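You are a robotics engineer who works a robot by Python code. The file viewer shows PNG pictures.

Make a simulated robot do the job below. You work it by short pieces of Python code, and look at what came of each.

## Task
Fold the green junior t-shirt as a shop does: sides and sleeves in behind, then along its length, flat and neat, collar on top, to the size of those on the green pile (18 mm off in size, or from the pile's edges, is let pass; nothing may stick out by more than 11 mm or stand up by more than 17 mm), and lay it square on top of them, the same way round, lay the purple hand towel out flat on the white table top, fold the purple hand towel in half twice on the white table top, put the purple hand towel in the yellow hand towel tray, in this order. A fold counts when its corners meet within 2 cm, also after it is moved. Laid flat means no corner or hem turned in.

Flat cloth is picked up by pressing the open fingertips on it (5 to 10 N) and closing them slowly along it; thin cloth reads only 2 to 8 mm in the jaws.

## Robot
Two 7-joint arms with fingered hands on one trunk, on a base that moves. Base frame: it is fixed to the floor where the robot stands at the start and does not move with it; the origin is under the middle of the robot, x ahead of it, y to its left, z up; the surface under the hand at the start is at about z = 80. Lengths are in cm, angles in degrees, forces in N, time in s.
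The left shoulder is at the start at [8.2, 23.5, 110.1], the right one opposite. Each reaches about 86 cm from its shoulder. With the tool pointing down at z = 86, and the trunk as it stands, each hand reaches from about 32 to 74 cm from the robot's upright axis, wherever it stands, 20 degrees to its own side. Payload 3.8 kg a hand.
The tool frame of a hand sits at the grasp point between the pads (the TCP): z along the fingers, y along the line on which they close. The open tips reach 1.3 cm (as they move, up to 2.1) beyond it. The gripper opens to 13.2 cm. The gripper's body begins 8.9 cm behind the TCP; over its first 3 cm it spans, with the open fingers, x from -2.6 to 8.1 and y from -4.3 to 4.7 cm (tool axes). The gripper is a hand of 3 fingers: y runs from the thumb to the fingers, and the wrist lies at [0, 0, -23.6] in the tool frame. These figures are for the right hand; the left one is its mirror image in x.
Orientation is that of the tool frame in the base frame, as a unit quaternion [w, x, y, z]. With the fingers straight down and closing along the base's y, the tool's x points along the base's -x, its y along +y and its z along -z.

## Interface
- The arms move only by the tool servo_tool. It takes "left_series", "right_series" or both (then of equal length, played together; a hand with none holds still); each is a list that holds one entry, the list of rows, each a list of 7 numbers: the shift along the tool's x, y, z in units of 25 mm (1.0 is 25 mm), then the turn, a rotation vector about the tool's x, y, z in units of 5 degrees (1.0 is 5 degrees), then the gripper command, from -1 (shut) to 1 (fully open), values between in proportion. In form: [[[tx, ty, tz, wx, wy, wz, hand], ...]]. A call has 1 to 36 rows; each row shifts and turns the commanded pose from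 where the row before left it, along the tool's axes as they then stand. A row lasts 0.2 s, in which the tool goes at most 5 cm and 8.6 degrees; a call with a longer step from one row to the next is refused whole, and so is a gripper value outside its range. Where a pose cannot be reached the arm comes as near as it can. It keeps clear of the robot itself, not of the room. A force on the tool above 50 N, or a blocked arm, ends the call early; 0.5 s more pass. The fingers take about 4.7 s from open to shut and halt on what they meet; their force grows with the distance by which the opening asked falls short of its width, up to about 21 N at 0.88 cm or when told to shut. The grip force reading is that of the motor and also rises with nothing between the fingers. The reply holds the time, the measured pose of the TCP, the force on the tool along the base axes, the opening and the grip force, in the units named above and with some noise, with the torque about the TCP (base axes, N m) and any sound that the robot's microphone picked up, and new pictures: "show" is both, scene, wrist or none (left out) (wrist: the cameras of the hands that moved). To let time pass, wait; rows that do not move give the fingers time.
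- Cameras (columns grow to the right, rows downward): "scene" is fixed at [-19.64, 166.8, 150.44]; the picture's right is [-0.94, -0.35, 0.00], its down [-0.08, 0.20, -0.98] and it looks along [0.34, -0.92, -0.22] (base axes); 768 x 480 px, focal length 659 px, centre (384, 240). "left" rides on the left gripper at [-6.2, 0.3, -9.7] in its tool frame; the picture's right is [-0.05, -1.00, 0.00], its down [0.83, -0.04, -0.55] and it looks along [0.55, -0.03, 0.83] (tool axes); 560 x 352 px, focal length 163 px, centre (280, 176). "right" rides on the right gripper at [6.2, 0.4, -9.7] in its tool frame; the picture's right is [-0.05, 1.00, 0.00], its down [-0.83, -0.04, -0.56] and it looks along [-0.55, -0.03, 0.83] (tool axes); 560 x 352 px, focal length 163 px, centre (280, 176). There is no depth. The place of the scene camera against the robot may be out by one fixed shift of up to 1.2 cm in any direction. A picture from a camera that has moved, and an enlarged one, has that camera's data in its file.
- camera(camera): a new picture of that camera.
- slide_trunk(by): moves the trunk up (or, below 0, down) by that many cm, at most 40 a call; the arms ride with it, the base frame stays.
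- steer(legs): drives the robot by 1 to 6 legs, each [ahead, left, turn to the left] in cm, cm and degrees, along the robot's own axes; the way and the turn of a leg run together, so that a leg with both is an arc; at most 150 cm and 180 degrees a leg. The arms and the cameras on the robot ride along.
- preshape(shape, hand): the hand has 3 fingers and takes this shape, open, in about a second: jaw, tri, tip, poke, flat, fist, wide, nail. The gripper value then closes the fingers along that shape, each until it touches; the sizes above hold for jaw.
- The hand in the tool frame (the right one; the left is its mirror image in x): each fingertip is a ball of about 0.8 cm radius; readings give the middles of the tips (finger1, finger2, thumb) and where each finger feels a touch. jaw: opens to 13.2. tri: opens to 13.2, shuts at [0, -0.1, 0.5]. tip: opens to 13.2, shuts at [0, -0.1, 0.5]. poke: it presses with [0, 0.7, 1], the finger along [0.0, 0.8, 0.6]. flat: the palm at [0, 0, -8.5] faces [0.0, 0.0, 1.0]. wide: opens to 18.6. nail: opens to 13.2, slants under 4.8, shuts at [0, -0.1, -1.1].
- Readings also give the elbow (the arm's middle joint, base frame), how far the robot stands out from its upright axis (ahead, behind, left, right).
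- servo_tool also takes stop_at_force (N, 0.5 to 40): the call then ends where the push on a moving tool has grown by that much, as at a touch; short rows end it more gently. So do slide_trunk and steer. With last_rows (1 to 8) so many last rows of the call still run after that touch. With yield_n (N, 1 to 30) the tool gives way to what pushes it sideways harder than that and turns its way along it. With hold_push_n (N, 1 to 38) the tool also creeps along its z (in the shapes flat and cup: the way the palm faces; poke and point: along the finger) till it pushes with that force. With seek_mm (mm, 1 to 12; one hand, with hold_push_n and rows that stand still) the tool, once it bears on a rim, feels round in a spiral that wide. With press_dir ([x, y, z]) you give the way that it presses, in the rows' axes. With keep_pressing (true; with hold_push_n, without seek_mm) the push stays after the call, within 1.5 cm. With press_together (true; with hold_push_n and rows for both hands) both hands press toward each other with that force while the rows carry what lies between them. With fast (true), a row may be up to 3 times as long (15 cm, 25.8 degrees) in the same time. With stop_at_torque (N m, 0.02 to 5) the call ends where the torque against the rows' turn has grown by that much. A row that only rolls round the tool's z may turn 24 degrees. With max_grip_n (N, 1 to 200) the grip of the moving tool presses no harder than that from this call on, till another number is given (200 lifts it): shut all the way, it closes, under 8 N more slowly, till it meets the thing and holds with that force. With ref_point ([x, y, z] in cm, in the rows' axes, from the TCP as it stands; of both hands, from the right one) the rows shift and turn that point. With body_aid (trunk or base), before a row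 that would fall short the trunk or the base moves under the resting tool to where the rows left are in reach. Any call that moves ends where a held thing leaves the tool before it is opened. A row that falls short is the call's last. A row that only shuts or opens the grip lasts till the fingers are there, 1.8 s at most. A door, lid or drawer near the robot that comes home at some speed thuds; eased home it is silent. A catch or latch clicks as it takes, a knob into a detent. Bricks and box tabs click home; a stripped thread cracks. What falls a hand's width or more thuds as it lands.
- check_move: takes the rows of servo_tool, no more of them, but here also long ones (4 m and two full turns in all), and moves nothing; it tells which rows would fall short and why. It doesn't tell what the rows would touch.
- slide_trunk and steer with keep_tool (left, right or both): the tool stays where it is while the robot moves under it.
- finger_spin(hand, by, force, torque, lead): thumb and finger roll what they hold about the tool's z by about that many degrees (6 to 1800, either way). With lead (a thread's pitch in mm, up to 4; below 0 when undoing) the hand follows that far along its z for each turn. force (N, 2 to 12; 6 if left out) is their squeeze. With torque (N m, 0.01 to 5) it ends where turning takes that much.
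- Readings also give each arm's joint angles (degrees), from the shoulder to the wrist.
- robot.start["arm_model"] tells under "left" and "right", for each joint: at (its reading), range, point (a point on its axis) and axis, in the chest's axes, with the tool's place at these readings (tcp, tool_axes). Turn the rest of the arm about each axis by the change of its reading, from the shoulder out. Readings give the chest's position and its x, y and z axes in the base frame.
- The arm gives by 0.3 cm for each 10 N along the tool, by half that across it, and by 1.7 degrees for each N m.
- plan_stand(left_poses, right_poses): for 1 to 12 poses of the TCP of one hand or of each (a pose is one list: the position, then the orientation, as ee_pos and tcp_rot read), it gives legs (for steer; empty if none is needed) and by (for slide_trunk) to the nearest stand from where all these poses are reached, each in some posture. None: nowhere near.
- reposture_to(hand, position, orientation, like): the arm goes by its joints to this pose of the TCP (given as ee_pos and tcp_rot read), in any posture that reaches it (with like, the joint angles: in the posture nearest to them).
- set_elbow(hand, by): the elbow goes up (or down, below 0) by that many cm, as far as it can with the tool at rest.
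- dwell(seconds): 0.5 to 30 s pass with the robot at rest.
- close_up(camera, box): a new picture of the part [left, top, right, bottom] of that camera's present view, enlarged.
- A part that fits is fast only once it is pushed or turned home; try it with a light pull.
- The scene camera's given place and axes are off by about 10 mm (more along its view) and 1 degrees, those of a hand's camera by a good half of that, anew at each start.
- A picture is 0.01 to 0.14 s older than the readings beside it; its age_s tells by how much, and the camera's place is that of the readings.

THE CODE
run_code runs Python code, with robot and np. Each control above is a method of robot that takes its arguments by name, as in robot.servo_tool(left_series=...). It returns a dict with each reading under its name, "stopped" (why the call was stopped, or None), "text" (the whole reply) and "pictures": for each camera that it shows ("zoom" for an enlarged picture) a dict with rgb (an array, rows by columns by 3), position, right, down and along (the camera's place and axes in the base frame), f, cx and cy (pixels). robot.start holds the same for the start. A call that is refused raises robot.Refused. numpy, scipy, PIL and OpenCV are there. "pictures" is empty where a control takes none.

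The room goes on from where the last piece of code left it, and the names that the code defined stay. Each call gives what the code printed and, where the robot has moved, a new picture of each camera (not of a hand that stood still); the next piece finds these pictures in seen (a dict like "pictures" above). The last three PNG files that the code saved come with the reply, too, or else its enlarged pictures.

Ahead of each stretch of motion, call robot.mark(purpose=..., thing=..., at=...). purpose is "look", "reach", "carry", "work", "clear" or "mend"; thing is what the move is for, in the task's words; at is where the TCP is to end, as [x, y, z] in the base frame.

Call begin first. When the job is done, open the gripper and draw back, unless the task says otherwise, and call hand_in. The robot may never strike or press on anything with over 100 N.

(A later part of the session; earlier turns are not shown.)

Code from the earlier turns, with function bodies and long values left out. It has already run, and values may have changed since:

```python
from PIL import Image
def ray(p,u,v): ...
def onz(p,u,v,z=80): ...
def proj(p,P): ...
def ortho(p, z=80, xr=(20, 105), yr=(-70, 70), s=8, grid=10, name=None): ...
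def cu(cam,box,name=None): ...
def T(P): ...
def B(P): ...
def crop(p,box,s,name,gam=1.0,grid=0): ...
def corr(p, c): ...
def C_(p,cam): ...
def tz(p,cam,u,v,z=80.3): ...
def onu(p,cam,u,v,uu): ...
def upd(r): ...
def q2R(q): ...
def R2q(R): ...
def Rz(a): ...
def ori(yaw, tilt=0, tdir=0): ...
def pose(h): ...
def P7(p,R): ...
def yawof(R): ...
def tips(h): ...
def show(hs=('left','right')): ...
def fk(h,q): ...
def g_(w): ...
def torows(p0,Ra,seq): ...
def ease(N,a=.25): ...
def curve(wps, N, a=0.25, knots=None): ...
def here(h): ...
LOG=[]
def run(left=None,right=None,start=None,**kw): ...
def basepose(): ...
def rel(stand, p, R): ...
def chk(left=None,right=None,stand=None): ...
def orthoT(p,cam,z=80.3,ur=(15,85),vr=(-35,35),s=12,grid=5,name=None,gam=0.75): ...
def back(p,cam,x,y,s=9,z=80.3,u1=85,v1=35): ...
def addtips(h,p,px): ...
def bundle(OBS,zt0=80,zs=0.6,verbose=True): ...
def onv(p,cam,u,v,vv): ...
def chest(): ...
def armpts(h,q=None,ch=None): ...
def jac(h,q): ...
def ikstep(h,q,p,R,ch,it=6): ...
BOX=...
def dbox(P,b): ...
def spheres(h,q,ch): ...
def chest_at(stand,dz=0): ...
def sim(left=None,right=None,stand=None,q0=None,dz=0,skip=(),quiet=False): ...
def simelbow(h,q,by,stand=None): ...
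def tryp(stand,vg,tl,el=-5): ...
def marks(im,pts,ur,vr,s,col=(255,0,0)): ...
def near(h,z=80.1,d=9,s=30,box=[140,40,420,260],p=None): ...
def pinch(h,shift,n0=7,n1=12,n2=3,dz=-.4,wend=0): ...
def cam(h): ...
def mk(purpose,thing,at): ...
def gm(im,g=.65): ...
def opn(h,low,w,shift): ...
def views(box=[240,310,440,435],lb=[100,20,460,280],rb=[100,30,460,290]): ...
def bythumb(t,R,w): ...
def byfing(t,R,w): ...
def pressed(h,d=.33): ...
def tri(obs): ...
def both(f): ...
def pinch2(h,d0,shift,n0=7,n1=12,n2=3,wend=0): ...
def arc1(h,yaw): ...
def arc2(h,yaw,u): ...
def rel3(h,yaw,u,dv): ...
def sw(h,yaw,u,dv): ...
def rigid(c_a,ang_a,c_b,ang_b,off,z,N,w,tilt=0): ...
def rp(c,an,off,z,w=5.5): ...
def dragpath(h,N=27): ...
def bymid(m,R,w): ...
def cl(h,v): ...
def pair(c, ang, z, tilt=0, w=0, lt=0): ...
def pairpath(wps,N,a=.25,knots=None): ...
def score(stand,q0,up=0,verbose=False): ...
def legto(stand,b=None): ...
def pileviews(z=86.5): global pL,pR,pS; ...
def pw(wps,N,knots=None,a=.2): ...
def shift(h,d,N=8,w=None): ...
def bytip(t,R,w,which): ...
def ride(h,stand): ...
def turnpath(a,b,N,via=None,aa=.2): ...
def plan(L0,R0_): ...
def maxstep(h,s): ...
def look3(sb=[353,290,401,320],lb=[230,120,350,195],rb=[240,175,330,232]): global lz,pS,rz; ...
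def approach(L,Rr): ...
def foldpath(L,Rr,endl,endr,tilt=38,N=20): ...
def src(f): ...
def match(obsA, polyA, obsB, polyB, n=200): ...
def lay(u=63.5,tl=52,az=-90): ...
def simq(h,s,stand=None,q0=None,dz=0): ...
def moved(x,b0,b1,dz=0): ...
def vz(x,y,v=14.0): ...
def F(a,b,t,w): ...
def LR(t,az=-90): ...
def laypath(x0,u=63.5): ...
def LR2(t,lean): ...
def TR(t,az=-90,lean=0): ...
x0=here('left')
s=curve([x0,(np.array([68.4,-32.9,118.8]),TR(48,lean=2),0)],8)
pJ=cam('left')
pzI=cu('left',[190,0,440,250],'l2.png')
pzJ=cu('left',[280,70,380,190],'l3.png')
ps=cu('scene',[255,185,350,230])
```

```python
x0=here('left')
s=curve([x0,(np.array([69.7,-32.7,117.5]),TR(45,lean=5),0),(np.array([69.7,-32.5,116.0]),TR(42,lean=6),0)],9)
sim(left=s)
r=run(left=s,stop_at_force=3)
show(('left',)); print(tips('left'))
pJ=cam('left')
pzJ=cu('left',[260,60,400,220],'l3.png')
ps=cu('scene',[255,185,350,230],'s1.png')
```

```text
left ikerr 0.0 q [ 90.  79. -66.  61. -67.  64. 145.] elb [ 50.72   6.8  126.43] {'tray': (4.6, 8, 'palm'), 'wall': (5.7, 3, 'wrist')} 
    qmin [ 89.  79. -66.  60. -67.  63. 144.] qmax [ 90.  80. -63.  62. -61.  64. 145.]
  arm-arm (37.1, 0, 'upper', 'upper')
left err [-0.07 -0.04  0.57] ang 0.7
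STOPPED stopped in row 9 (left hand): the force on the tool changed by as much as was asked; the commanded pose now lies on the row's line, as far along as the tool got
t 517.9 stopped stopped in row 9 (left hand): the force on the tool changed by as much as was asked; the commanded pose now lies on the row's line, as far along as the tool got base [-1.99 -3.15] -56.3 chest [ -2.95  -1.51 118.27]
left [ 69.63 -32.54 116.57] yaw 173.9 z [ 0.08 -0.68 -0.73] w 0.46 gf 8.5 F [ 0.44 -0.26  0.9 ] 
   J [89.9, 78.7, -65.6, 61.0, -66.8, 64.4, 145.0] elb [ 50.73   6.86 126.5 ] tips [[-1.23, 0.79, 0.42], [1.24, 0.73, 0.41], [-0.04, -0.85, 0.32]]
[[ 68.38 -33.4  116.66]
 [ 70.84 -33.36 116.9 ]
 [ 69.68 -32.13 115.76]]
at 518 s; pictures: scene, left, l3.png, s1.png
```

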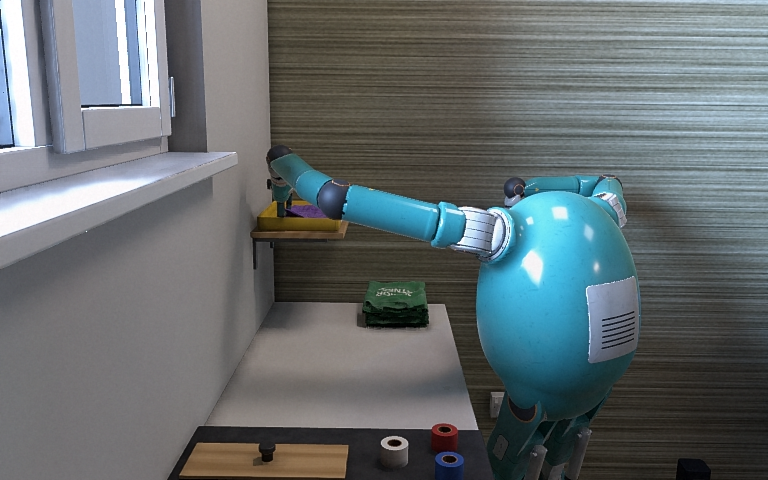

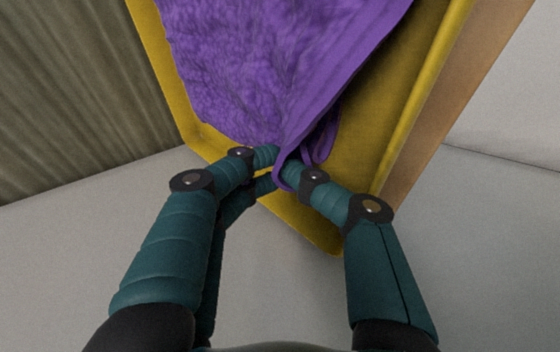

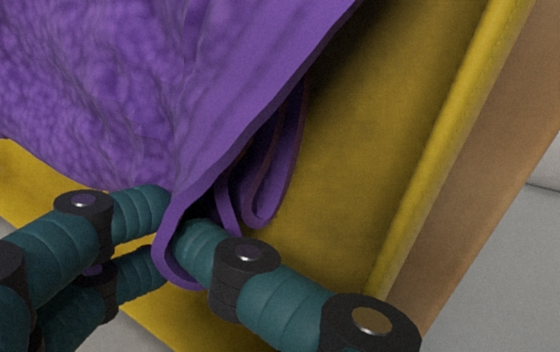

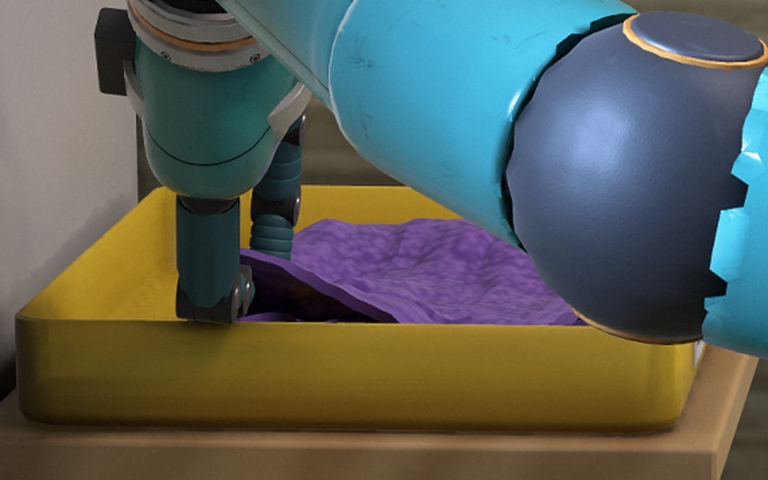

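```python
p,R,w=here('left')
s=curve([(p,R,0.5),bythumb([69.8,-31.6,115.8],TR(33,lean=9),2.4),bythumb([69.8,-30.5,115.9],TR(27,lean=12),4.4),bythumb([69.8,-29.4,116.6],TR(25,lean=14),6.0)],13)
print(maxstep('left',s)); sim(left=s)
mk('clear','purple hand towel',s[-1][0])
r=run(left=s,stop_at_force=4)
show(('left',)); print(tips('left'))
pK=cam('left')
pzK=cu('left',[270,70,400,210],'l3.png')
ps=cu('scene',[255,185,350,230],'s1.png')
```

```text
(np.float64(0.444122253445274), np.float64(1.9957140352715717))
left ikerr 0.0 q [103.  70. -75.  54. -82.  79. 151.] elb [ 49.06   1.38 130.02] {'tray': (5.1, 0, 'palm')} 
    qmin [ 90.  70. -75.  53. -82.  65. 145.] qmax [103.  78. -66.  61. -67.  79. 151.]
  arm-arm (37.0, 12, 'upper', 'upper')
left err [ 0.05 -0.02 -0.01] ang 0.6
t 520.8 stopped None base [-1.99 -3.15] -56.3 chest [ -2.94  -1.53 118.27]
left [ 69.37 -32.74 118.52] yaw 173.9 z [ 0.22 -0.41 -0.88] w 5.86 gf 0.0 F [ 0.38 -0.14  0.1 ] 
   J [103.5, 69.5, -74.6, 52.9, -82.1, 79.5, 150.5] elb [ 49.     1.02 129.99] tips [[-1.25, 3.71, 0.48], [1.18, 3.8, 0.51], [-0.08, -3.76, 0.4]]
[[ 67.89 -36.32 119.29]
 [ 70.25 -36.41 119.88]
 [ 69.74 -29.48 116.63]]
at 521 s; pictures: scene, left, l3.png, s1.png
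```

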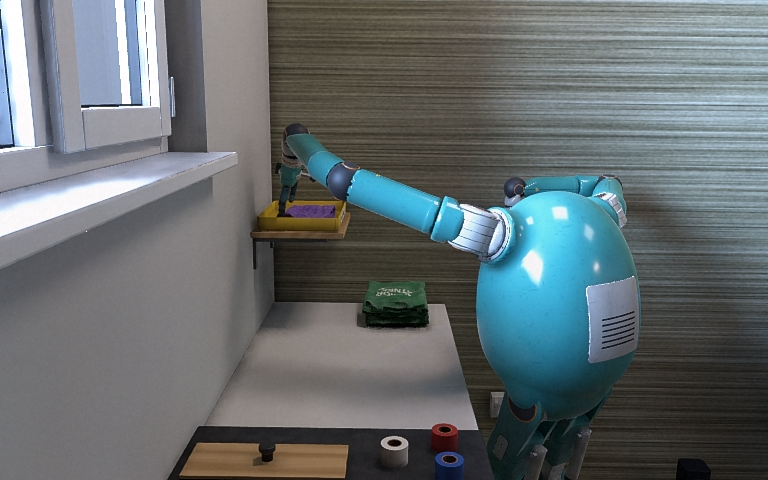

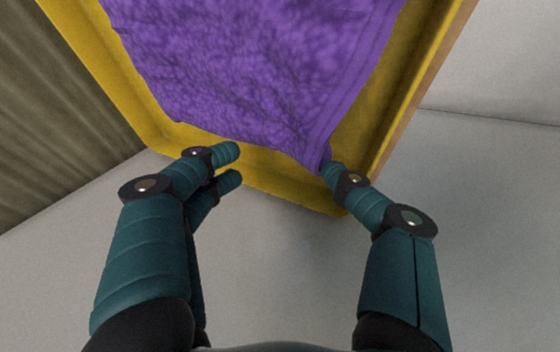

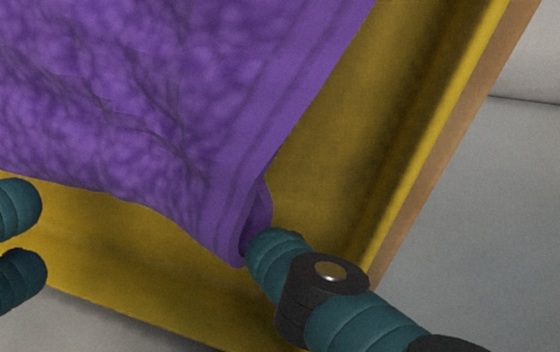

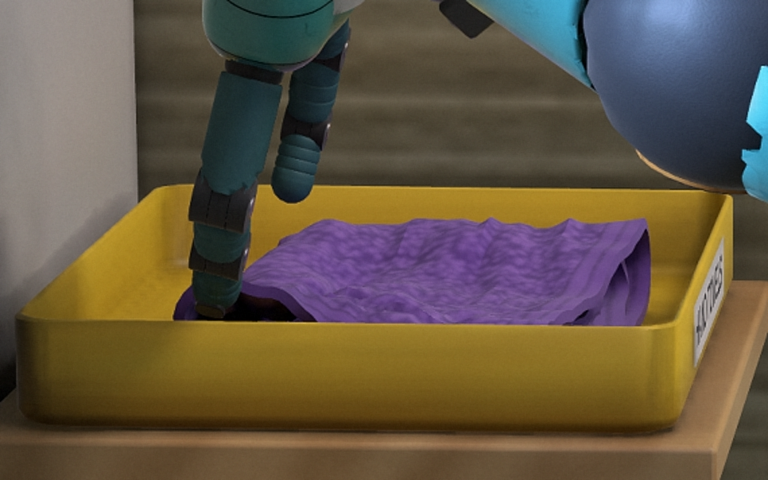

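```python
x0=here('left')
s=curve([x0,bythumb([69.3,-28.5,118.0],TR(25,lean=13),6.2),bythumb([65,-28.8,119.5],TR(24,lean=8),6.5),bythumb([60,-30.5,119.0],TR(24,lean=2),6.5)],14)
print(maxstep('left',s)); sim(left=s)
mk('mend','purple hand towel',s[-1][0])
r=run(left=s[:7])
pK=cam('left'); pzK=cu('left',[250,80,380,220],'l2.png')
r=run(left=s[7:])
show(('left',)); print(tips('left'))
pL=cam('left')
pzL=cu('left',[280,50,420,190],'l3.png')
orthoT(pL,'left',z=114,ur=(51,78),vr=(-58,-23),s=26,grid=2,name='o1.png',gam=0.6)
```

```text
(np.float64(1.2087387032031436), np.float64(1.255368099563353))
left ikerr 0.0 q [108.  70. -75.  61. -73.  86. 163.] elb [ 48.38   1.29 131.89] {} 
    qmin [104.  70. -75.  53. -82.  80. 150.] qmax [108.  71. -73.  61. -73.  87. 163.]
  arm-arm (36.9, 4, 'upper', 'upper')
left err [ 0.04 -0.02  0.05] ang 0.5
left err [-0.06  0.    0.01] ang 0.3
t 524.6 stopped None base [-1.99 -3.15] -56.3 chest [ -2.95  -1.51 118.27]
left [ 59.86 -34.08 121.04] yaw 179.2 z [ 0.03 -0.4  -0.91] w 6.38 gf 0.1 F [ 0.25 -0.2   0.2 ] 
   J [106.3, 69.5, -71.6, 61.2, -74.7, 87.8, 163.9] elb [ 48.48   1.08 131.31] tips [[-1.25, 3.94, 0.54], [1.18, 3.97, 0.46], [0.04, -4.1, 0.4]]
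[[ 58.58 -37.9  122.1 ]
 [ 61.01 -37.9  122.26]
 [ 59.97 -30.49 119.02]]
at 525 s; pictures: scene, left, l2.png, l3.png, o1.png
```

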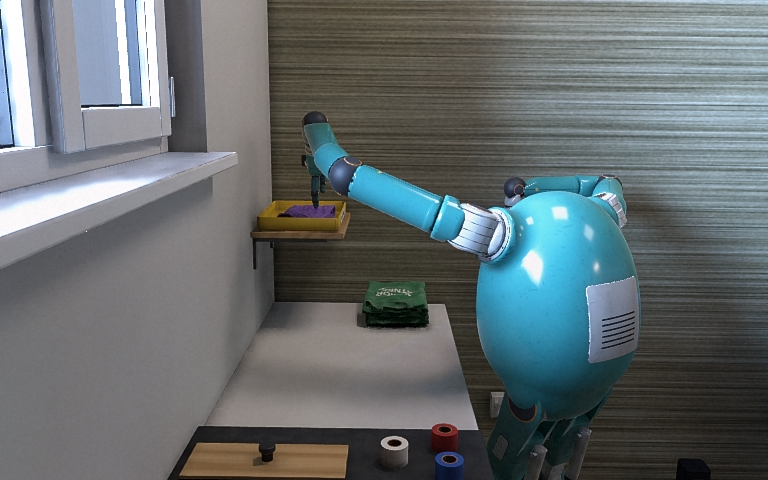

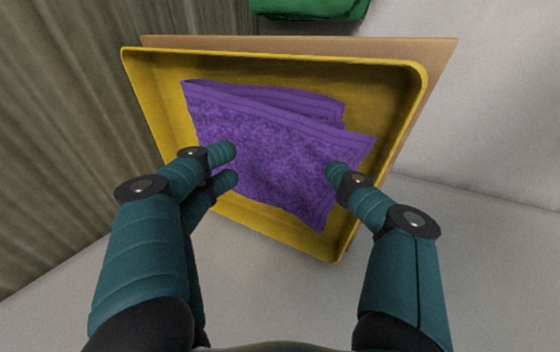

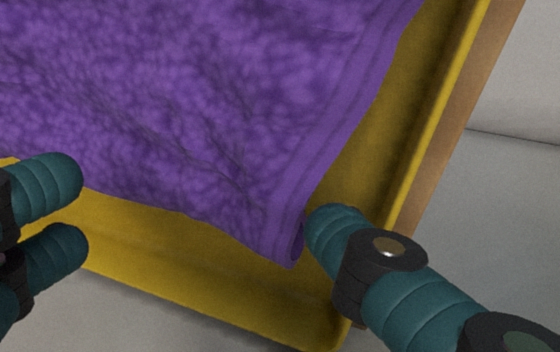

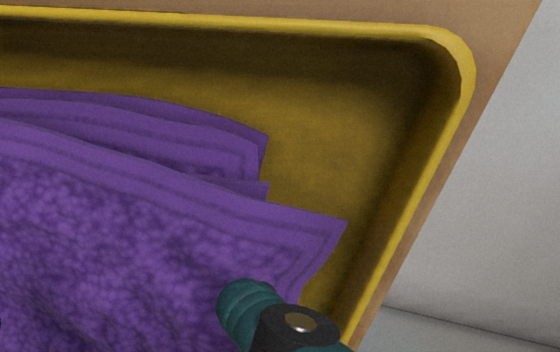

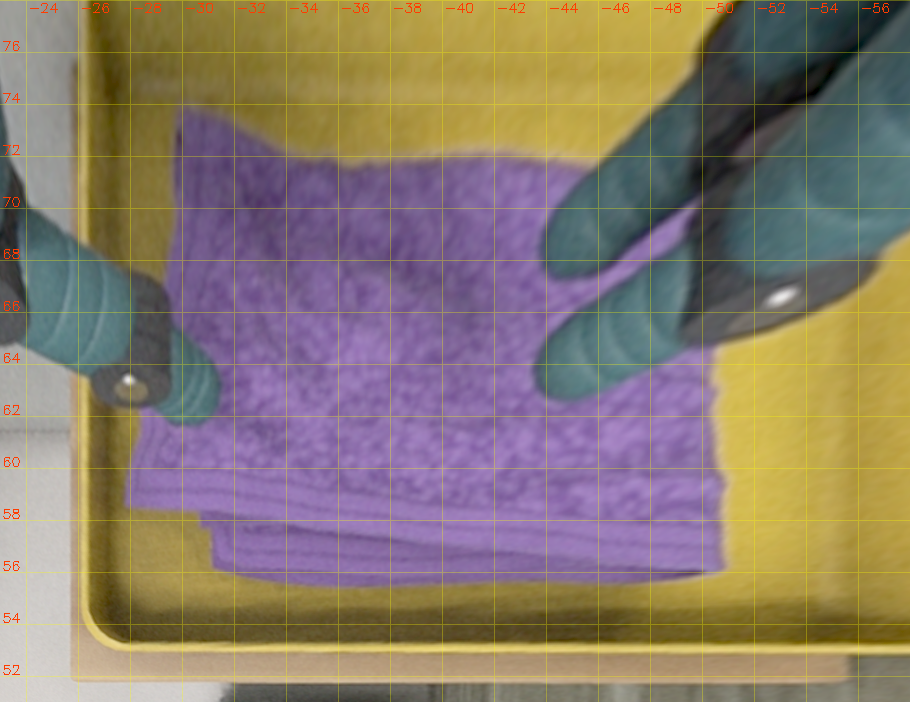

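```python
for nm,(x,y),z in [('NL',(269,135),112.75),('FL',(258,150),113.3),('FR',(270,183),113.9),('NR',(348,222),113.2),('NR',(348,222),114)]: print(nm,tz(pzL,'left',x,y,z))
print('upper tip',tz(pzK,'left',291,268,115.0),tz(pzK,'left',291,268,115.5))
print('wall',tz(pzL,'left',395,215,115.75),tz(pzL,'left',350,315,115.75))
R14=TR(14,lean=5)
x0=here('left')
a=curve([x0,bythumb([60.3,-29.3,116.5],TR(18,lean=4),10),bythumb([60.4,-29.2,114.6],R14,12)],13)
b=[bythumb([60.4,-29.2,114.6-0.2*i],R14,12) for i in range(1,9)]
c=curve([b[-3],bythumb([58.0,-29.5,113.4],R14,12)],7)
print(maxstep('left',a)); sim(left=a+b+c); chk(left=a+b+c)
p,R,w=b[-3]; print((p+R@np.array([-1.2,w/2+0.8,0.5])).round(2),(p+R@np.array([1.2,w/2+0.8,0.5])).round(2))
```

```text
NL [ 56.36 -31.23 112.75]
FL [ 56.81 -31.44 113.3 ]
FR [ 57.72 -30.71 113.9 ]
NR [ 58.83 -27.71 113.2 ]
NR [ 58.56 -27.84 114.  ]
upper tip [ 72.04 -29.96 115.  ] [ 71.54 -29.91 115.5 ]
wall [ 57.52 -26.99 115.75] [ 61.15 -26.9  115.75]
(np.float64(0.49403499095325126), np.float64(1.2260979041886864))
left ikerr 0.0 q [ 119.   63. -104.   62.  -62.   79.  165.] elb [ 45.91  -2.31 134.87] {} 
    qmin [ 107.   61. -104.   54.  -74.   79.  162.] qmax [119.  69. -73.  62. -62.  88. 165.]
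  arm-arm (36.8, 25, 'upper', 'upper')
every row is in reach
left fingertips at the last pose, as now bent (base frame): [[66.8, -18.2, 115.8], [69.0, -17.4, 116.0], [65.4, -10.4, 114.1]]
[ 58.93 -42.47 116.49] [ 61.32 -42.47 116.7 ]
at 525 s; pictures: scene
```

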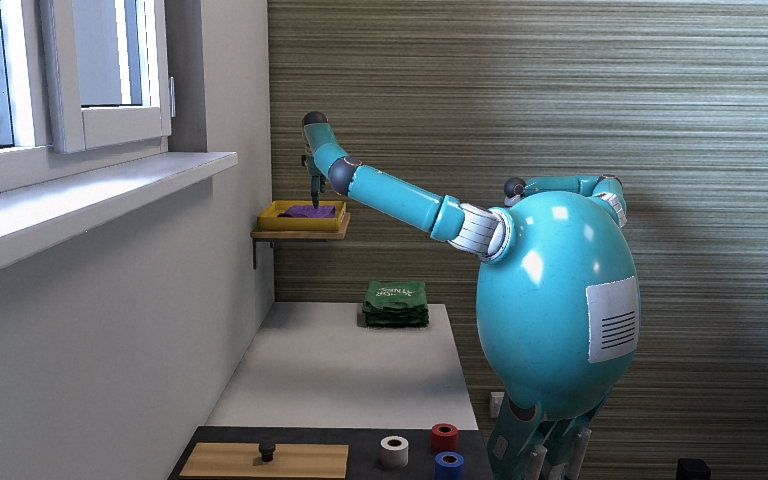

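```python
show()
p=cam('left')
orthoT(p,'left',z=114,ur=(51,78),vr=(-58,-23),s=26,grid=2,name='o1.png',gam=0.6)
from PIL import Image
Image.fromarray(p['rgb']).resize((1120,704),Image.LANCZOS).save('l.png')
print(len(a),len(b),len(c))
```

```text
t 524.6 stopped None base [-1.99 -3.15] -56.3 chest [ -2.95  -1.51 118.27]
left [ 59.86 -34.08 121.04] yaw 179.2 z [ 0.03 -0.4  -0.91] w 6.38 gf 0.1 F [ 0.25 -0.2   0.2 ] 
   J [106.3, 69.5, -71.6, 61.2, -74.7, 87.8, 163.9] elb [ 48.48   1.08 131.31] tips [[-1.25, 3.94, 0.54], [1.18, 3.97, 0.46], [0.04, -4.1, 0.4]]
right [ -1.77 -46.56  99.  ] yaw 34.1 z [-0.  0. -1.] w 2.82 gf 0.1 F [-0.62  0.33  0.  ] 
   J [78.0, 77.2, -61.6, 124.7, -83.5, 89.7, 65.1] elb [-31.61 -48.51 122.5 ] tips [[1.21, 2.25, 0.59], [-1.23, 2.19, 0.52], [0.03, -2.42, 0.3]]
13 8 7
at 525 s; pictures: o1.png, l.png
```

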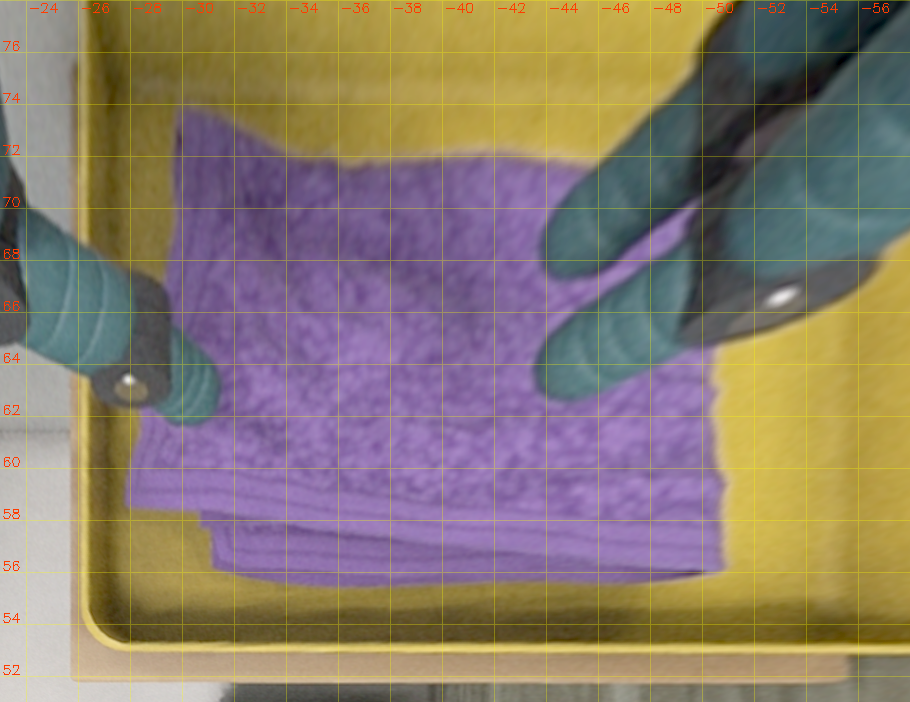

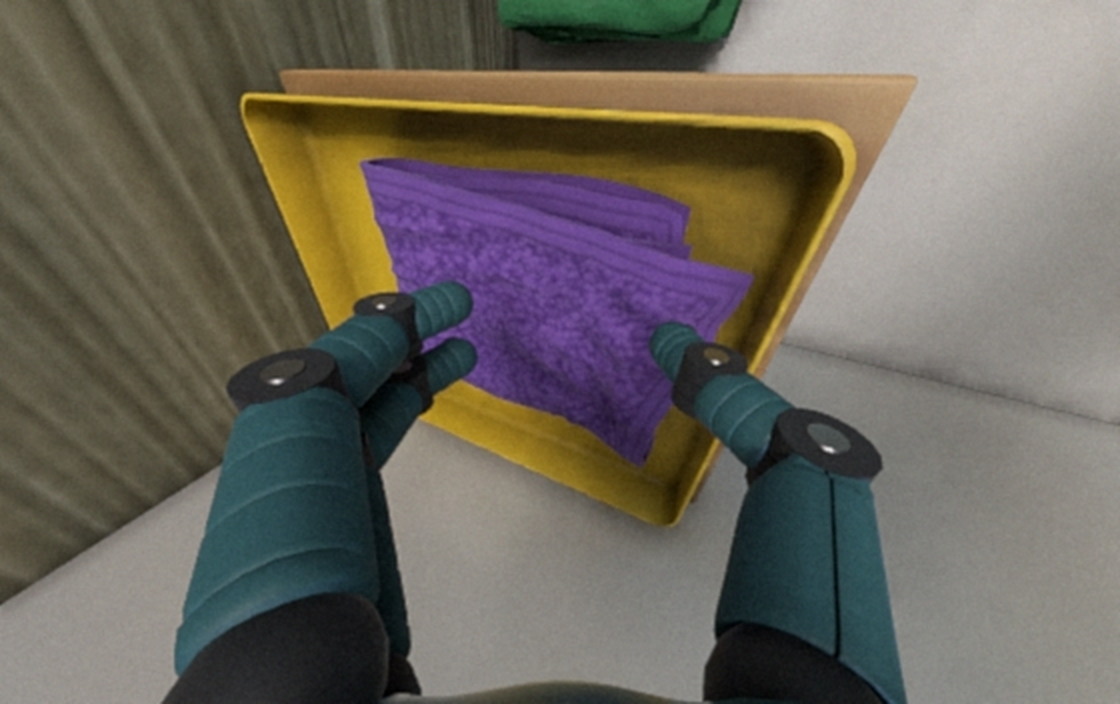

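```python
print(a[0][0],a[-1][0],a[-1][2],b[-1][0],c[-1][0])
mk('mend','purple hand towel: top corner',b[-1][0])
r=run(left=a)
print(tips('left'))
r=run(left=b,stop_at_force=1.5)
show();print(tips('left'))
p=cam('left')
orthoT(p,'left',z=113.6,ur=(51,78),vr=(-58,-23),s=26,grid=2,name='o1.png',gam=0.6)
```

```text
[ 59.88 -34.09 120.97] [ 60.22 -35.75 116.64] 12.0 [ 60.22 -35.75 115.04] [ 57.82 -36.05 115.44]
left err [-0.05  0.04 -0.01] ang 0.3
[[ 58.84 -42.44 117.63]
 [ 61.3  -42.55 117.76]
 [ 60.44 -29.17 114.47]]
left err [-0.05  0.02  0.42] ang 0.4
STOPPED stopped in row 8 (left hand): the force on the tool changed by as much as was asked; the commanded pose now lies on the row's line, as far along as the tool got
t 529.6 stopped stopped in row 8 (left hand): the force on the tool changed by as much as was asked; the commanded pose now lies on the row's line, as far along as the tool got base [-1.99 -3.15] -56.3 chest [ -2.95  -1.51 118.27]
left [ 60.17 -35.73 115.46] yaw 178.9 z [ 0.08 -0.24 -0.97] w 12.06 gf 0.1 F [ 0.46 -0.49  1.1 ] 
   J [105.4, 61.2, -76.4, 54.9, -79.8, 90.4, 163.2] elb [ 47.46  -3.43 130.09] tips [[-1.21, 6.8, 0.56], [1.25, 6.88, 0.67], [-0.04, -6.91, 0.41]]
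right [ -1.77 -46.55  98.98] yaw 34.1 z [-0.  0. -1.] w 2.82 gf 0.0 F [-0.85  0.31 -0.3 ] 
   J [78.0, 77.2, -61.6, 124.7, -83.5, 89.7, 65.1] elb [-31.61 -48.51 122.5 ] tips [[1.21, 2.25, 0.59], [-1.23, 2.19, 0.52], [0.03, -2.42, 0.3]]
[[ 58.88 -42.47 116.42]
 [ 61.34 -42.57 116.54]
 [ 60.29 -29.12 113.43]]
at 530 s; pictures: scene, left, o1.png
```

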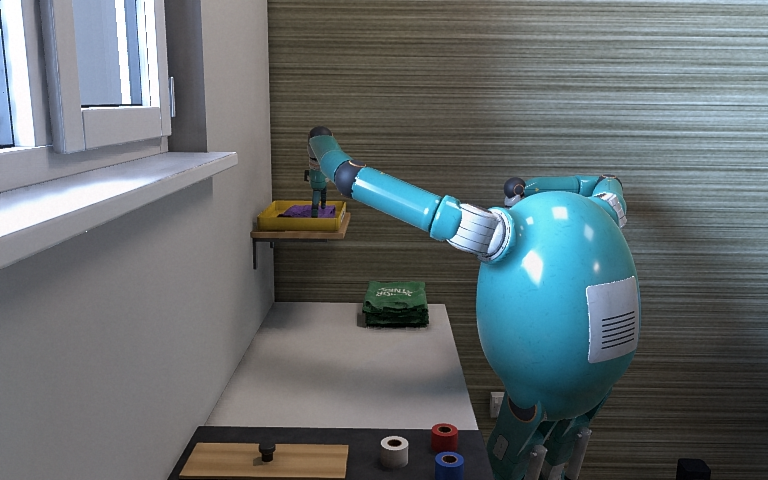

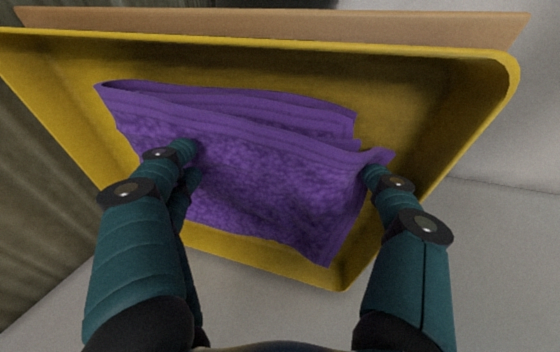

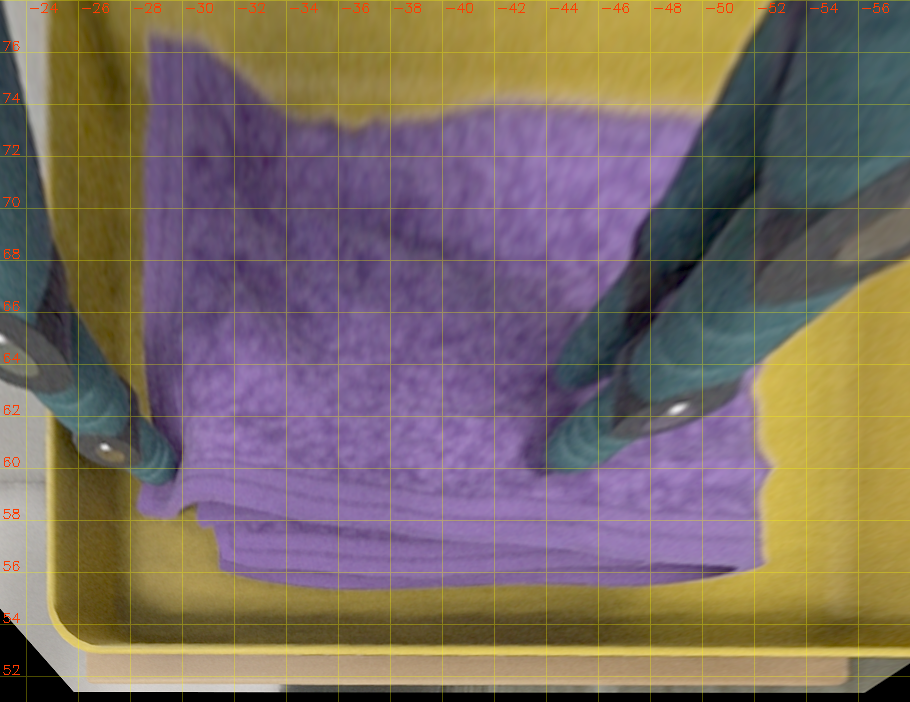

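```python
p0,R0=pose('left')
p1=p0+np.array([-2.25,-0.1,0.0])
s=curve([(p0,R0,12.0),(p1,R0,12.0)],8)
mk('mend','purple hand towel: top corner',p1)
r=run(left=s,stop_at_force=4)
show();print(tips('left'))
p=cam('left')
orthoT(p,'left',z=113.8,ur=(51,78),vr=(-58,-23),s=26,grid=2,name='o1.png',gam=0.6)
z=cu('left',[270,60,440,200],'z1.png')
```

```text
left err [0.09 0.01 0.1 ] ang 0.1
t 531.6 stopped None base [-1.99 -3.15] -56.3 chest [ -2.95  -1.51 118.27]
left [ 58.01 -35.82 115.56] yaw 178.9 z [ 0.08 -0.24 -0.97] w 12.13 gf 0.0 F [ 0.6  -0.11  0.8 ] 
   J [105.5, 62.8, -76.1, 61.4, -79.6, 90.0, 168.2] elb [ 47.82  -2.59 130.28] tips [[-1.21, 6.8, 0.56], [1.25, 6.88, 0.67], [-0.04, -6.91, 0.41]]
right [ -1.77 -46.56  99.  ] yaw 34.1 z [-0.  0. -1.] w 2.82 gf 0.0 F [-0.79  0.18 -0.2 ] 
   J [78.0, 77.2, -61.6, 124.7, -83.5, 89.7, 65.1] elb [-31.61 -48.51 122.5 ] tips [[1.21, 2.25, 0.59], [-1.23, 2.19, 0.52], [0.03, -2.42, 0.3]]
[[ 56.72 -42.56 116.53]
 [ 59.18 -42.66 116.65]
 [ 58.13 -29.21 113.52]]
at 532 s; pictures: scene, left, o1.png, z1.png
```

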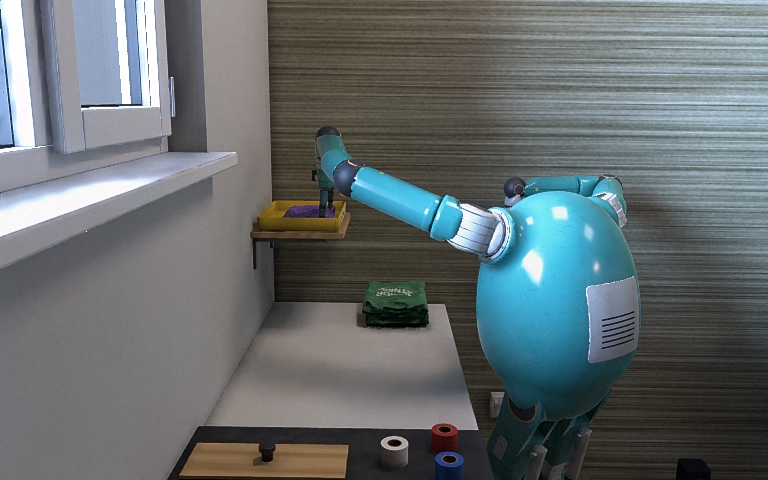

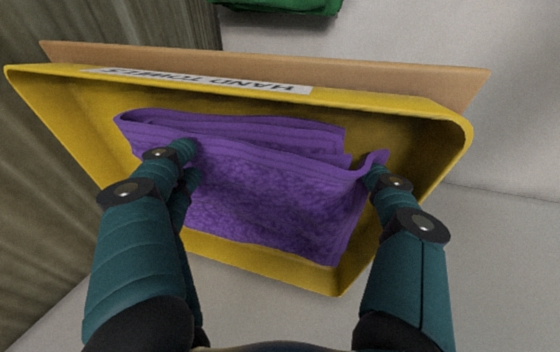

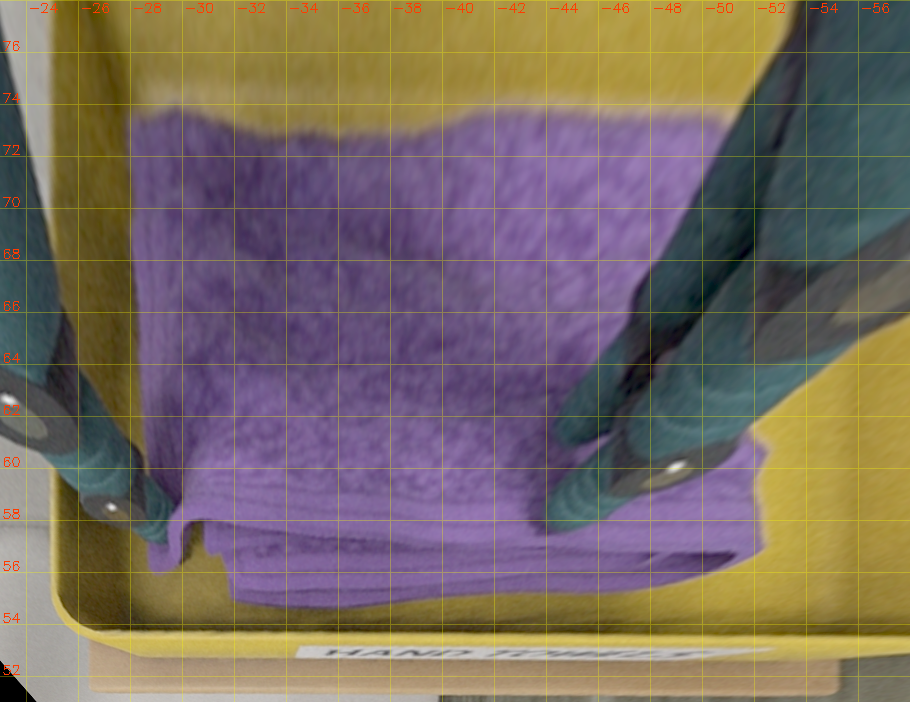

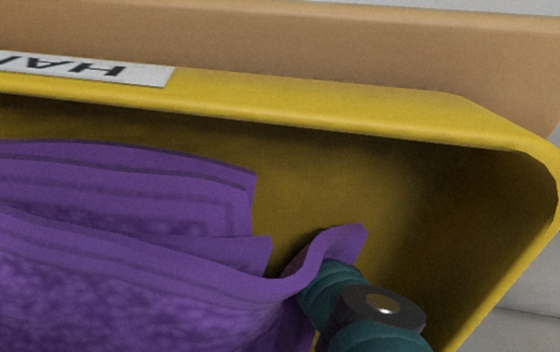

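```python
print([ (j['range']) for j in robot.start['arm_model']['left']['joints']] if 'joints' in robot.start['arm_model']['left'] else robot.start['arm_model']['left'])
p0,R0=pose('left')
for tl in (5,0,-5,-12):
  for ln in (5,10):
    R1=TR(tl,lean=ln)
    s=curve([(p0,R0,12.0),(p0+[0.3,-0.3,2.5],R0,12.0),(np.array([60.5,-44,120.5]),R1,8.),(np.array([60.5,-49.3,115.2]),R1,6.)],20)
    r=robot.check_move(left_series=[torows(p0,R0,s)]);print(tl,ln,r['text'][:300])
```

```text
{'at': [105.91, 69.92, -55.61, 112.39, -77.02, 103.67, -20.53], 'range': [[-66.0, 170.0], [-23.0, 147.0], [-147.0, 147.0], [2.0, 144.0], [-164.0, 164.0], [-115.0, 115.0], [-172.0, 172.0]], 'point': [[2.0, 17.39, 0.0], [3.96, 23.52, 2.48], [9.6, 30.4, 6.29], [24.15, 44.41, 16.78], [28.37, 36.91, 21.83], [32.8, 18.49, 28.95], [35.08, 18.53, 23.95]], 'axis': [[0.0, -0.9553, -0.2955], [-0.274, -0.2842, 0.9188], [-0.5824, -0.7112, -0.3937], [0.6584, -0.1286, -0.7416], [-0.219, 0.91, -0.3522], [0.8496, 0.3553, 0.3898], [-0.4145, -0.0073, 0.91]], 'slides': [False, False, False, False, False, False, False], 'tcp': [42.59, 18.66, 7.44], 'tool_axes': [[-0.91, -0.005, -0.4145], [-0.0076, 1.0, 0.0045], [0.4145, 0.0073, -0.91]]}
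5 5 left hand would fall short: row 5, 6, 7, 8, 9, 10, 11, 12, 13, 14, 15, 16, 17, 18, 19, 20 (row 5: joint 3, 7 at its end (1 is at the shoulder); short by 0.2 cm and 6.0 degrees; no clear posture reaches the last pose from here; it does with the base 20.0 cm ahead and 0.0 to the left; with body_aid th
5 10 left hand would fall short: row 5, 6, 7, 8, 9, 10, 11, 12, 13, 14, 15, 16, 17, 18, 19, 20 (row 5: joint 3, 7 at its end (1 is at the shoulder); short by 0.2 cm and 6.0 degrees; no clear posture reaches the last pose from here; it does with the base 20.0 cm ahead and 0.0 to the left; with body_aid th
0 5 left hand would fall short: row 5, 6, 7, 8, 9, 10, 11, 12, 13, 14, 15, 16, 17, 18, 19, 20 (row 5: joint 3, 7 at its end (1 is at the shoulder); short by 0.3 cm and 6.0 degrees; no clear posture reaches the last pose from here; it does with the base 30.0 cm ahead and 0.0 to the left; with body_aid th
0 10 left hand would fall short: row 5, 6, 7, 8, 9, 10, 11, 12, 13, 14, 15, 16, 17, 18, 19, 20 (row 5: joint 3, 7 at its end (1 is at the shoulder); short by 0.2 cm and 6.0 degrees; no clear posture reaches the last pose from here; it does with the base 20.0 cm ahead and 0.0 to the left; with body_aid th
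-5 5 left hand would fall short: row 6, 7, 8, 9, 10, 11, 12, 13, 14, 15, 16, 17, 18, 19, 20 (row 6: the arm is stretched; short by 0.4 cm and 7.0 degrees; no clear posture reaches the last pose from here; it does with the base 30.0 cm ahead and 0.0 to the left; with body_aid the robot looks for a place f
-5 10 left hand would fall short: row 6, 7, 8, 9, 10, 11, 12, 13, 14, 15, 16, 17, 18, 19, 20 (row 6: the arm is stretched; short by 0.6 cm and 8.0 degrees; no clear posture reaches the last pose from here; it does with the base 30.0 cm ahead and 0.0 to the left; with body_aid the robot looks for a place f
-12 5 left hand would fall short: row 6, 7, 8, 9, 10, 11, 12, 13, 14, 15, 16, 17, 18, 19, 20 (row 6: the arm is stretched; short by 0.6 cm and 10.0 degrees; no clear posture reaches the last pose from here; it does with the base 30.0 cm ahead and 0.0 to the left; with body_aid the robot looks for a place 
-12 10 left hand would fall short: row 6, 7, 8, 9, 10, 11, 12, 13, 14, 15, 16, 17, 18, 19, 20 (row 6: the arm is stretched; short by 0.7 cm and 12.0 degrees; no clear posture reaches the last pose from here; it does with the base 30.0 cm ahead and 0.0 to the left; with body_aid the robot looks for a place
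at 532 s; pictures: scene
```

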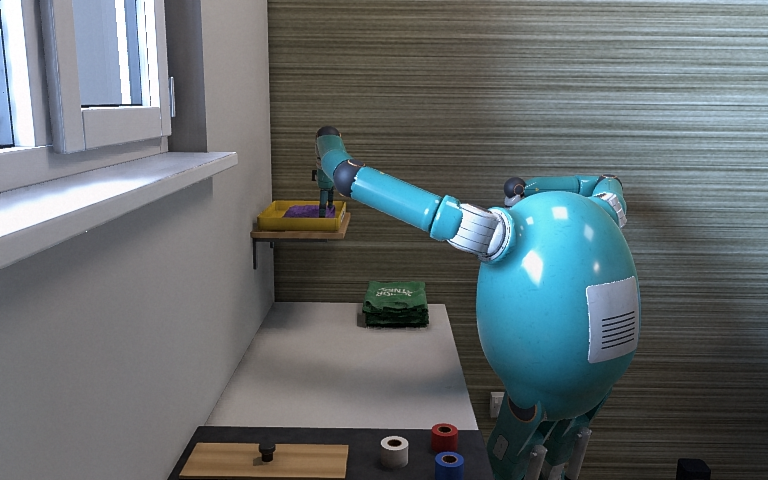

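```python
print(BOX)
print(LOG[-1]['text'])
z=cu('scene',[400,330,640,480],'z1.png')
```

```text
{'shelf': ([51.0, -64, 110], [79, -25.8, 111.8]), 'bracket': ([55.8, -31, 108.1], [79, -28, 110]), 'brk2': ([76, -31, 99], [79, -28, 110]), 'brk3': ([55.5, -63, 107.8], [79, -58, 110]), 'tray': ([52.5, -62, 111.8], [77.5, -27, 116]), 'wall': ([78.3, -200, 0], [100, 200, 300]), 'rwall': ([-200, -100, 0], [100, -62.3, 300]), 'table': ([18.5, -61, 70], [79, 30, 79.7]), 'pile': ([24.5, -59, 79], [46.4, -33.5, 88.6])}
time_s: 531.6
left_ee_pos: [66.76, -13.82, 115.56]
left_tcp_rot: [0.111, 0.978, 0.168, 0.062]
left_contact_force: [0.6, 0.1, 0.8]
left_ft_torque: [0.02, 0.03, -0.02]
left_width: 12.13
left_gripper_force: 0.0
left_shape: jaw
left_fingertips: [[-1.21, 6.8, 0.56], [1.25, 6.88, 0.67], [-0.04, -6.91, 0.41]]
left_joint angles: [105.5, 62.8, -76.1, 61.4, -79.6, 90.0, 168.2]
left_elbow: [45.82, 13.92, 130.28]
right_ee_pos: [14.26, -44.36, 99.0]
right_tcp_rot: [-0.001, -0.455, 0.891, 0.002]
right_contact_force: [-0.8, -0.1, -0.2]
right_ft_torque: [0.03, -0.15, 0.0]
right_width: 2.82
right_gripper_force: 0.0
right_shape: jaw
right_fingertips: [[1.21, 2.25, 0.59], [-1.23, 2.19, 0.52], [0.03, -2.42, 0.3]]
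right_joint angles: [78.0, 77.2, -61.6, 124.7, -83.5, 89.7, 65.1]
right_elbow: [-13.11, -56.39, 122.5]
left joints allow a turn about the tool's z of: [340.0, 0.0]
trunk travel left (down, up): [-48.1, 0.1]
robot x, y, heading: [-0.79, -3.64, -36.3]
stands out: [68.0, 28.0, 48.0, 56.0]
chest position: [-2.25, -2.43, 118.27]
chest axes: [[0.8022, -0.5837, -0.1254], [0.5884, 0.8086, 0.0], [0.1014, -0.0738, 0.9921]]
stops so far: 1
at 532 s; pictures: z1.png
```

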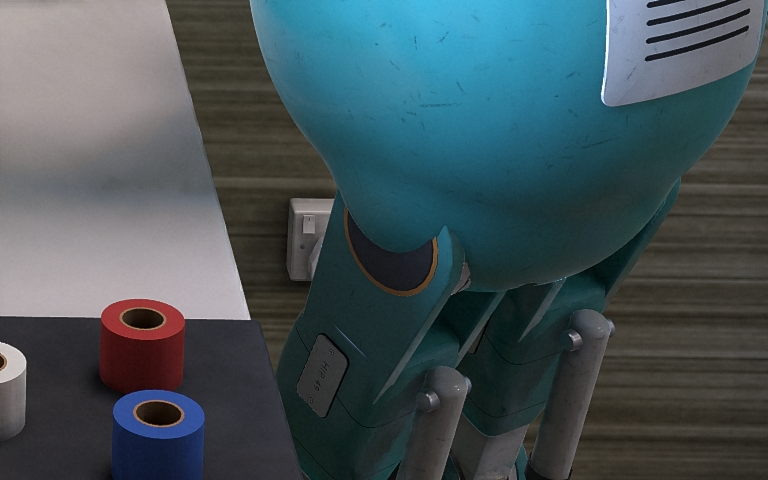

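```python
b0=basepose();p0,R0=pose('left');pr,Rr=pose('right')
for S in ([-2,-6,-75],[-2,-8,-78],[-1.5,-9,-82],[-1.5,-11,-86]):
    print('== stand',S,legto(S))
    sim(right=[moved((pr,Rr,2.8),b0,S)],stand=S)
    for u,az,ln in((60.5,-98,10),(67,-95,14)):
        R1=TR(-5,az=az,lean=ln)
        x0=moved((p0+[0,0,6],R0,12.),b0,S)
        s=curve([x0,(np.array([u,-47,120.5]),R1,8.),(np.array([u,-49.3,115.2]),R1,6.),(np.array([u,-52.5,115.2]),R1,2.)],20)
        sim(left=s,stand=S,skip=('tray',))
```

```text
== stand [-2, -6, -75] [2.6025186707344163, -1.1918080020160189, -18.700000000000003]
right ikerr 0.0 q [ 78.  77. -62. 125. -83.  90.  65.] elb [-44.55 -39.45 122.51] {} 
    qmin [ 78.  77. -62. 125. -83.  90.  65.] qmax [ 78.  77. -62. 125. -83.  90.  65.]
  arm-arm (36.9, 0, 'upper', 'upper')
left ikerr 6.7 q [109.  41. -97.   4. -88. 113. -42.] elb [ 36.28 -29.47 128.92] {'rwall': (4.4, 0, 'palm')} 
    qmin [109.  41. -97.   4. -88.  97. -42.] qmax [114.  61. -75.  51. -75. 115. 162.]
  arm-arm (36.9, 16, 'upper', 'upper')
left ikerr 9.3 q [108.  52. -92.  18. -95. 110. -34.] elb [ 40.92 -26.   129.94] {'rwall': (4.4, 0, 'palm')} 
    qmin [108.  52. -92.  18. -95.  97. -34.] qmax [113.  60. -76.  51. -77. 115. 162.]
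  arm-arm (36.9, 16, 'upper', 'upper')
== stand [-2, -8, -78] [4.490997371998412, -1.906307585065499, -21.700000000000003]
right ikerr 0.0 q [ 78.  77. -62. 125. -83.  90.  65.] elb [-46.24 -39.17 122.51] {} 
    qmin [ 78.  77. -62. 125. -83.  90.  65.] qmax [ 78.  77. -62. 125. -83.  90.  65.]
  arm-arm (36.9, 0, 'upper', 'upper')
left ikerr 4.5 q [ 110.   53. -105.   21.  -78.  111.  -35.] elb [ 40.18 -29.86 130.19] {'rwall': (0.2, 0, 'palm')} 
    qmin [ 110.   53. -106.   21.  -80.   97.  -37.] qmax [115.  66. -74.  52. -69. 115. 162.]
  arm-arm (36.9, 16, 'upper', 'upper')
left ikerr 6.8 q [107.  55. -96.  17. -92. 109. -37.] elb [ 41.44 -29.1  129.59] {'rwall': (0.2, 0, 'palm')} 
    qmin [107.  55. -97.  13. -92.  97. -37.] qmax [114.  64. -75.  51. -74. 115. 162.]
  arm-arm (36.9, 15, 'upper', 'upper')
== stand [-1.5, -9, -82] [5.687654513475211, -1.6403635626608253, -25.700000000000003]
right ikerr 0.0 q [ 78.  77. -62. 125. -83.  90.  65.] elb [-47.81 -37.01 122.51] {} 
    qmin [ 78.  77. -62. 125. -83.  90.  65.] qmax [ 78.  77. -62. 125. -83.  90.  65.]
  arm-arm (36.9, 0, 'upper', 'upper')
left ikerr 2.7 q [ 106.   48. -124.    2.  -62.  114.  -46.] elb [ 38.23 -35.21 127.17] {'rwall': (-3.0, 0, 'palm')} 
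    qmin [ 106.   48. -125.    2.  -79.   97.  -48.] qmax [116.  74. -74.  56. -62. 115. 162.]
  arm-arm (36.8, 9, 'upper', 'upper')
left ikerr 4.2 q [ 109.   62. -108.   24.  -81.  105.  -34.] elb [ 43.45 -30.24 130.25] {'rwall': (-3.0, 0, 'palm')} 
    qmin [ 109.   60. -110.   23.  -83.   97.  -38.] qmax [115.  71. -74.  54. -69. 115. 162.]
  arm-arm (36.9, 15, 'upper', 'upper')
== stand [-1.5, -11, -86] [7.671766023697661, -2.098417383474525, -29.700000000000003]
right ikerr 0.0 q [ 78.  77. -62. 125. -83.  90.  65.] elb [-49.65 -35.71 122.51] {} 
    qmin [ 78.  77. -62. 125. -83.  90.  65.] qmax [ 78.  77. -62. 125. -83.  90.  65.]
  arm-arm (36.9, 0, 'upper', 'upper')
left ikerr 1.6 q [ 109.   57. -135.   10.  -55.  113.  -45.] elb [ 40.37 -36.96 128.94] {'rwall': (-3.9, 0, 'fore')} 
    qmin [ 108.   57. -138.   10.  -79.   97.  -45.] qmax [129.  83. -73.  63. -51. 115. 163.]
  arm-arm (36.7, 15, 'upper', 'upper')
left ikerr 2.8 q [ 110.   65. -125.   20.  -67.  106.  -40.] elb [ 43.26 -34.15 130.13] {'wall': (5.0, 16, 'cam'), 'rwall': (-3.9, 0, 'fore')} 
    qmin [ 109.   60. -125.   16.  -79.   97.  -46.] qmax [117.  80. -74.  59. -65. 115. 163.]
  arm-arm (36.8, 7, 'upper', 'upper')
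at 532 s; pictures: none, as the robot has not moved
```

```python
b0=basepose();p0,R0=pose('left');pr,Rr=pose('right')
def viabase(S,x,n=10):
    out=[]
    for k in range(1,n+1):
        Sk=b0+(np.array(S)-b0)*k/n
        out.append((*rel(Sk,x[0],x[1]),x[2]))
    return out
for S in ([-2,-8,-78],[-1.5,-10,-82],[-1.5,-12,-86],[-1,-14,-90]):
    print('== stand',S,np.round(legto(S),1))
    prr=moved((pr,Rr,2.8),b0,S);print('right tcp',prr[0])
    for u,az,ln,tl in((60.5,-98,10,-5),(67,-95,14,0)):
        R1=TR(tl,az=az,lean=ln)
        xl=(p0+[1,-1,6],TR(14,az=-95,lean=5),12.)
        s0=curve([(p0,R0,12.),xl],3)+viabase(S,xl,8)
        s=curve([xl,(np.array([u,-47,120.5]),R1,8.),(np.array([u,-49.3,115.2]),R1,6.),(np.array([u,-52.5,115.2]),R1,2.)],16)
        full=s0+[(*rel(S,x[0],x[1]),x[2]) for x in s]
        r=robot.check_move(left_series=[torows(p0,R0,full)]);print(u,r['text'][:260])
        Rc,pc=chest_at(S);sh=pc+Rc@[3.96,23.52,2.48];wr=s[-1][0]-R1[:,2]*23.6;print('   sh',sh,'wr',wr,'d',np.linalg.norm(sh-wr))
```

```text
== stand [-2, -8, -78] [  4.5  -1.9 -21.7]
right tcp [-17.85 -48.41  99.  ]
60.5 left hand would fall short: row 1, 2, 3, 4, 5, 6, 7, 8, 9, 10, 11, 12, 13, 14, 15, 16, 17, 18, 19, 20, 21, 22, 23, 24, 25, 26, 27 (row 1: joint 3, 7 at its end (1 is at the shoulder); short by 1.0 cm and 29.0 degrees; no clear posture reaches the last pose fro
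   sh [ 21.6   -5.27 120.23] wr [ 57.48 -60.29 137.27] d 67.854492326631
67 left hand would fall short: row 1, 2, 3, 4, 5, 6, 7, 8, 9, 10, 11, 12, 13, 14, 15, 16, 17, 18, 19, 20, 21, 22, 23, 24, 25, 26, 27 (row 1: joint 3, 7 at its end (1 is at the shoulder); short by 1.0 cm and 29.0 degrees; no clear posture reaches the last pose fro
   sh [ 21.6   -5.27 120.23] wr [ 62.87 -58.27 137.71] d 69.4055470343821
== stand [-1.5, -10, -82] [  6.6  -2.  -25.7]
right tcp [-20.13 -49.21  99.  ]
60.5 left hand would fall short: row 1, 2, 3, 4, 5, 6, 7, 8, 9, 10, 11, 12, 13, 14, 15, 16, 17, 18, 19, 20, 21, 22, 23, 24, 25, 26, 27 (row 1: joint 3, 7 at its end (1 is at the shoulder); short by 1.0 cm and 29.0 degrees; no clear posture reaches the last pose fro
   sh [ 22.23  -8.93 120.23] wr [ 57.48 -60.29 137.27] d 64.58054344838077
67 left hand would fall short: row 1, 2, 3, 4, 5, 6, 7, 8, 9, 10, 11, 12, 13, 14, 15, 16, 17, 18, 19, 20, 21, 22, 23, 24, 25, 26, 27 (row 1: joint 3, 7 at its end (1 is at the shoulder); short by 1.0 cm and 29.0 degrees; no clear posture reaches the last pose fro
   sh [ 22.23  -8.93 120.23] wr [ 62.87 -58.27 137.71] d 66.26809885780133
== stand [-1.5, -12, -86] [  8.6  -2.4 -29.7]
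right tcp [-22.82 -49.82  99.  ]
60.5 left hand would fall short: row 1, 2, 3, 4, 5, 6, 7, 8, 9, 10, 11, 12, 13, 14, 15, 16, 17, 18, 19, 20, 21, 22, 23, 24, 25, 26, 27 (row 1: joint 3, 7 at its end (1 is at the shoulder); short by 1.0 cm and 29.0 degrees; another posture of the arm reaches the las
   sh [ 22.25 -12.59 120.23] wr [ 57.48 -60.29 137.27] d 61.70124352913007
67 left hand would fall short: row 1, 2, 3, 4, 5, 6, 7, 8, 9, 10, 11, 12, 13, 14, 15, 16, 17, 18, 19, 20, 21, 22, 23, 24, 25, 26, 27 (row 1: joint 3, 7 at its end (1 is at the shoulder); short by 1.0 cm and 29.0 degrees; the last pose is in reach with the trunk m
   sh [ 22.25 -12.59 120.23] wr [ 62.87 -58.27 137.71] d 63.58011269549033
== stand [-1, -14, -90] [ 10.8  -2.2 -33.7]
right tcp [-24.91 -50.24  99.  ]
60.5 left hand would fall short: row 1, 2, 3, 4, 5, 6, 7, 8, 9, 10, 11, 12, 13, 14, 15, 16, 17, 18, 19, 20, 21, 22, 23, 24, 25, 26, 27 (row 1: joint 3, 7 at its end (1 is at the shoulder); short by 1.0 cm and 29.0 degrees; another posture of the arm reaches the las
   sh [ 22.65 -16.24 120.23] wr [ 57.48 -60.29 137.27] d 58.68169095207397
67 left hand would fall short: row 1, 2, 3, 4, 5, 6, 7, 8, 9, 10, 11, 12, 13, 14, 15, 16, 17, 18, 19, 20, 21, 22, 23, 24, 25, 26, 27 (row 1: joint 3, 7 at its end (1 is at the shoulder); short by 1.0 cm and 29.0 degrees; another posture of the arm reaches the las
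   sh [ 22.65 -16.24 120.23] wr [ 62.87 -58.27 137.71] d 60.739998986114564
at 532 s; pictures: scene
```

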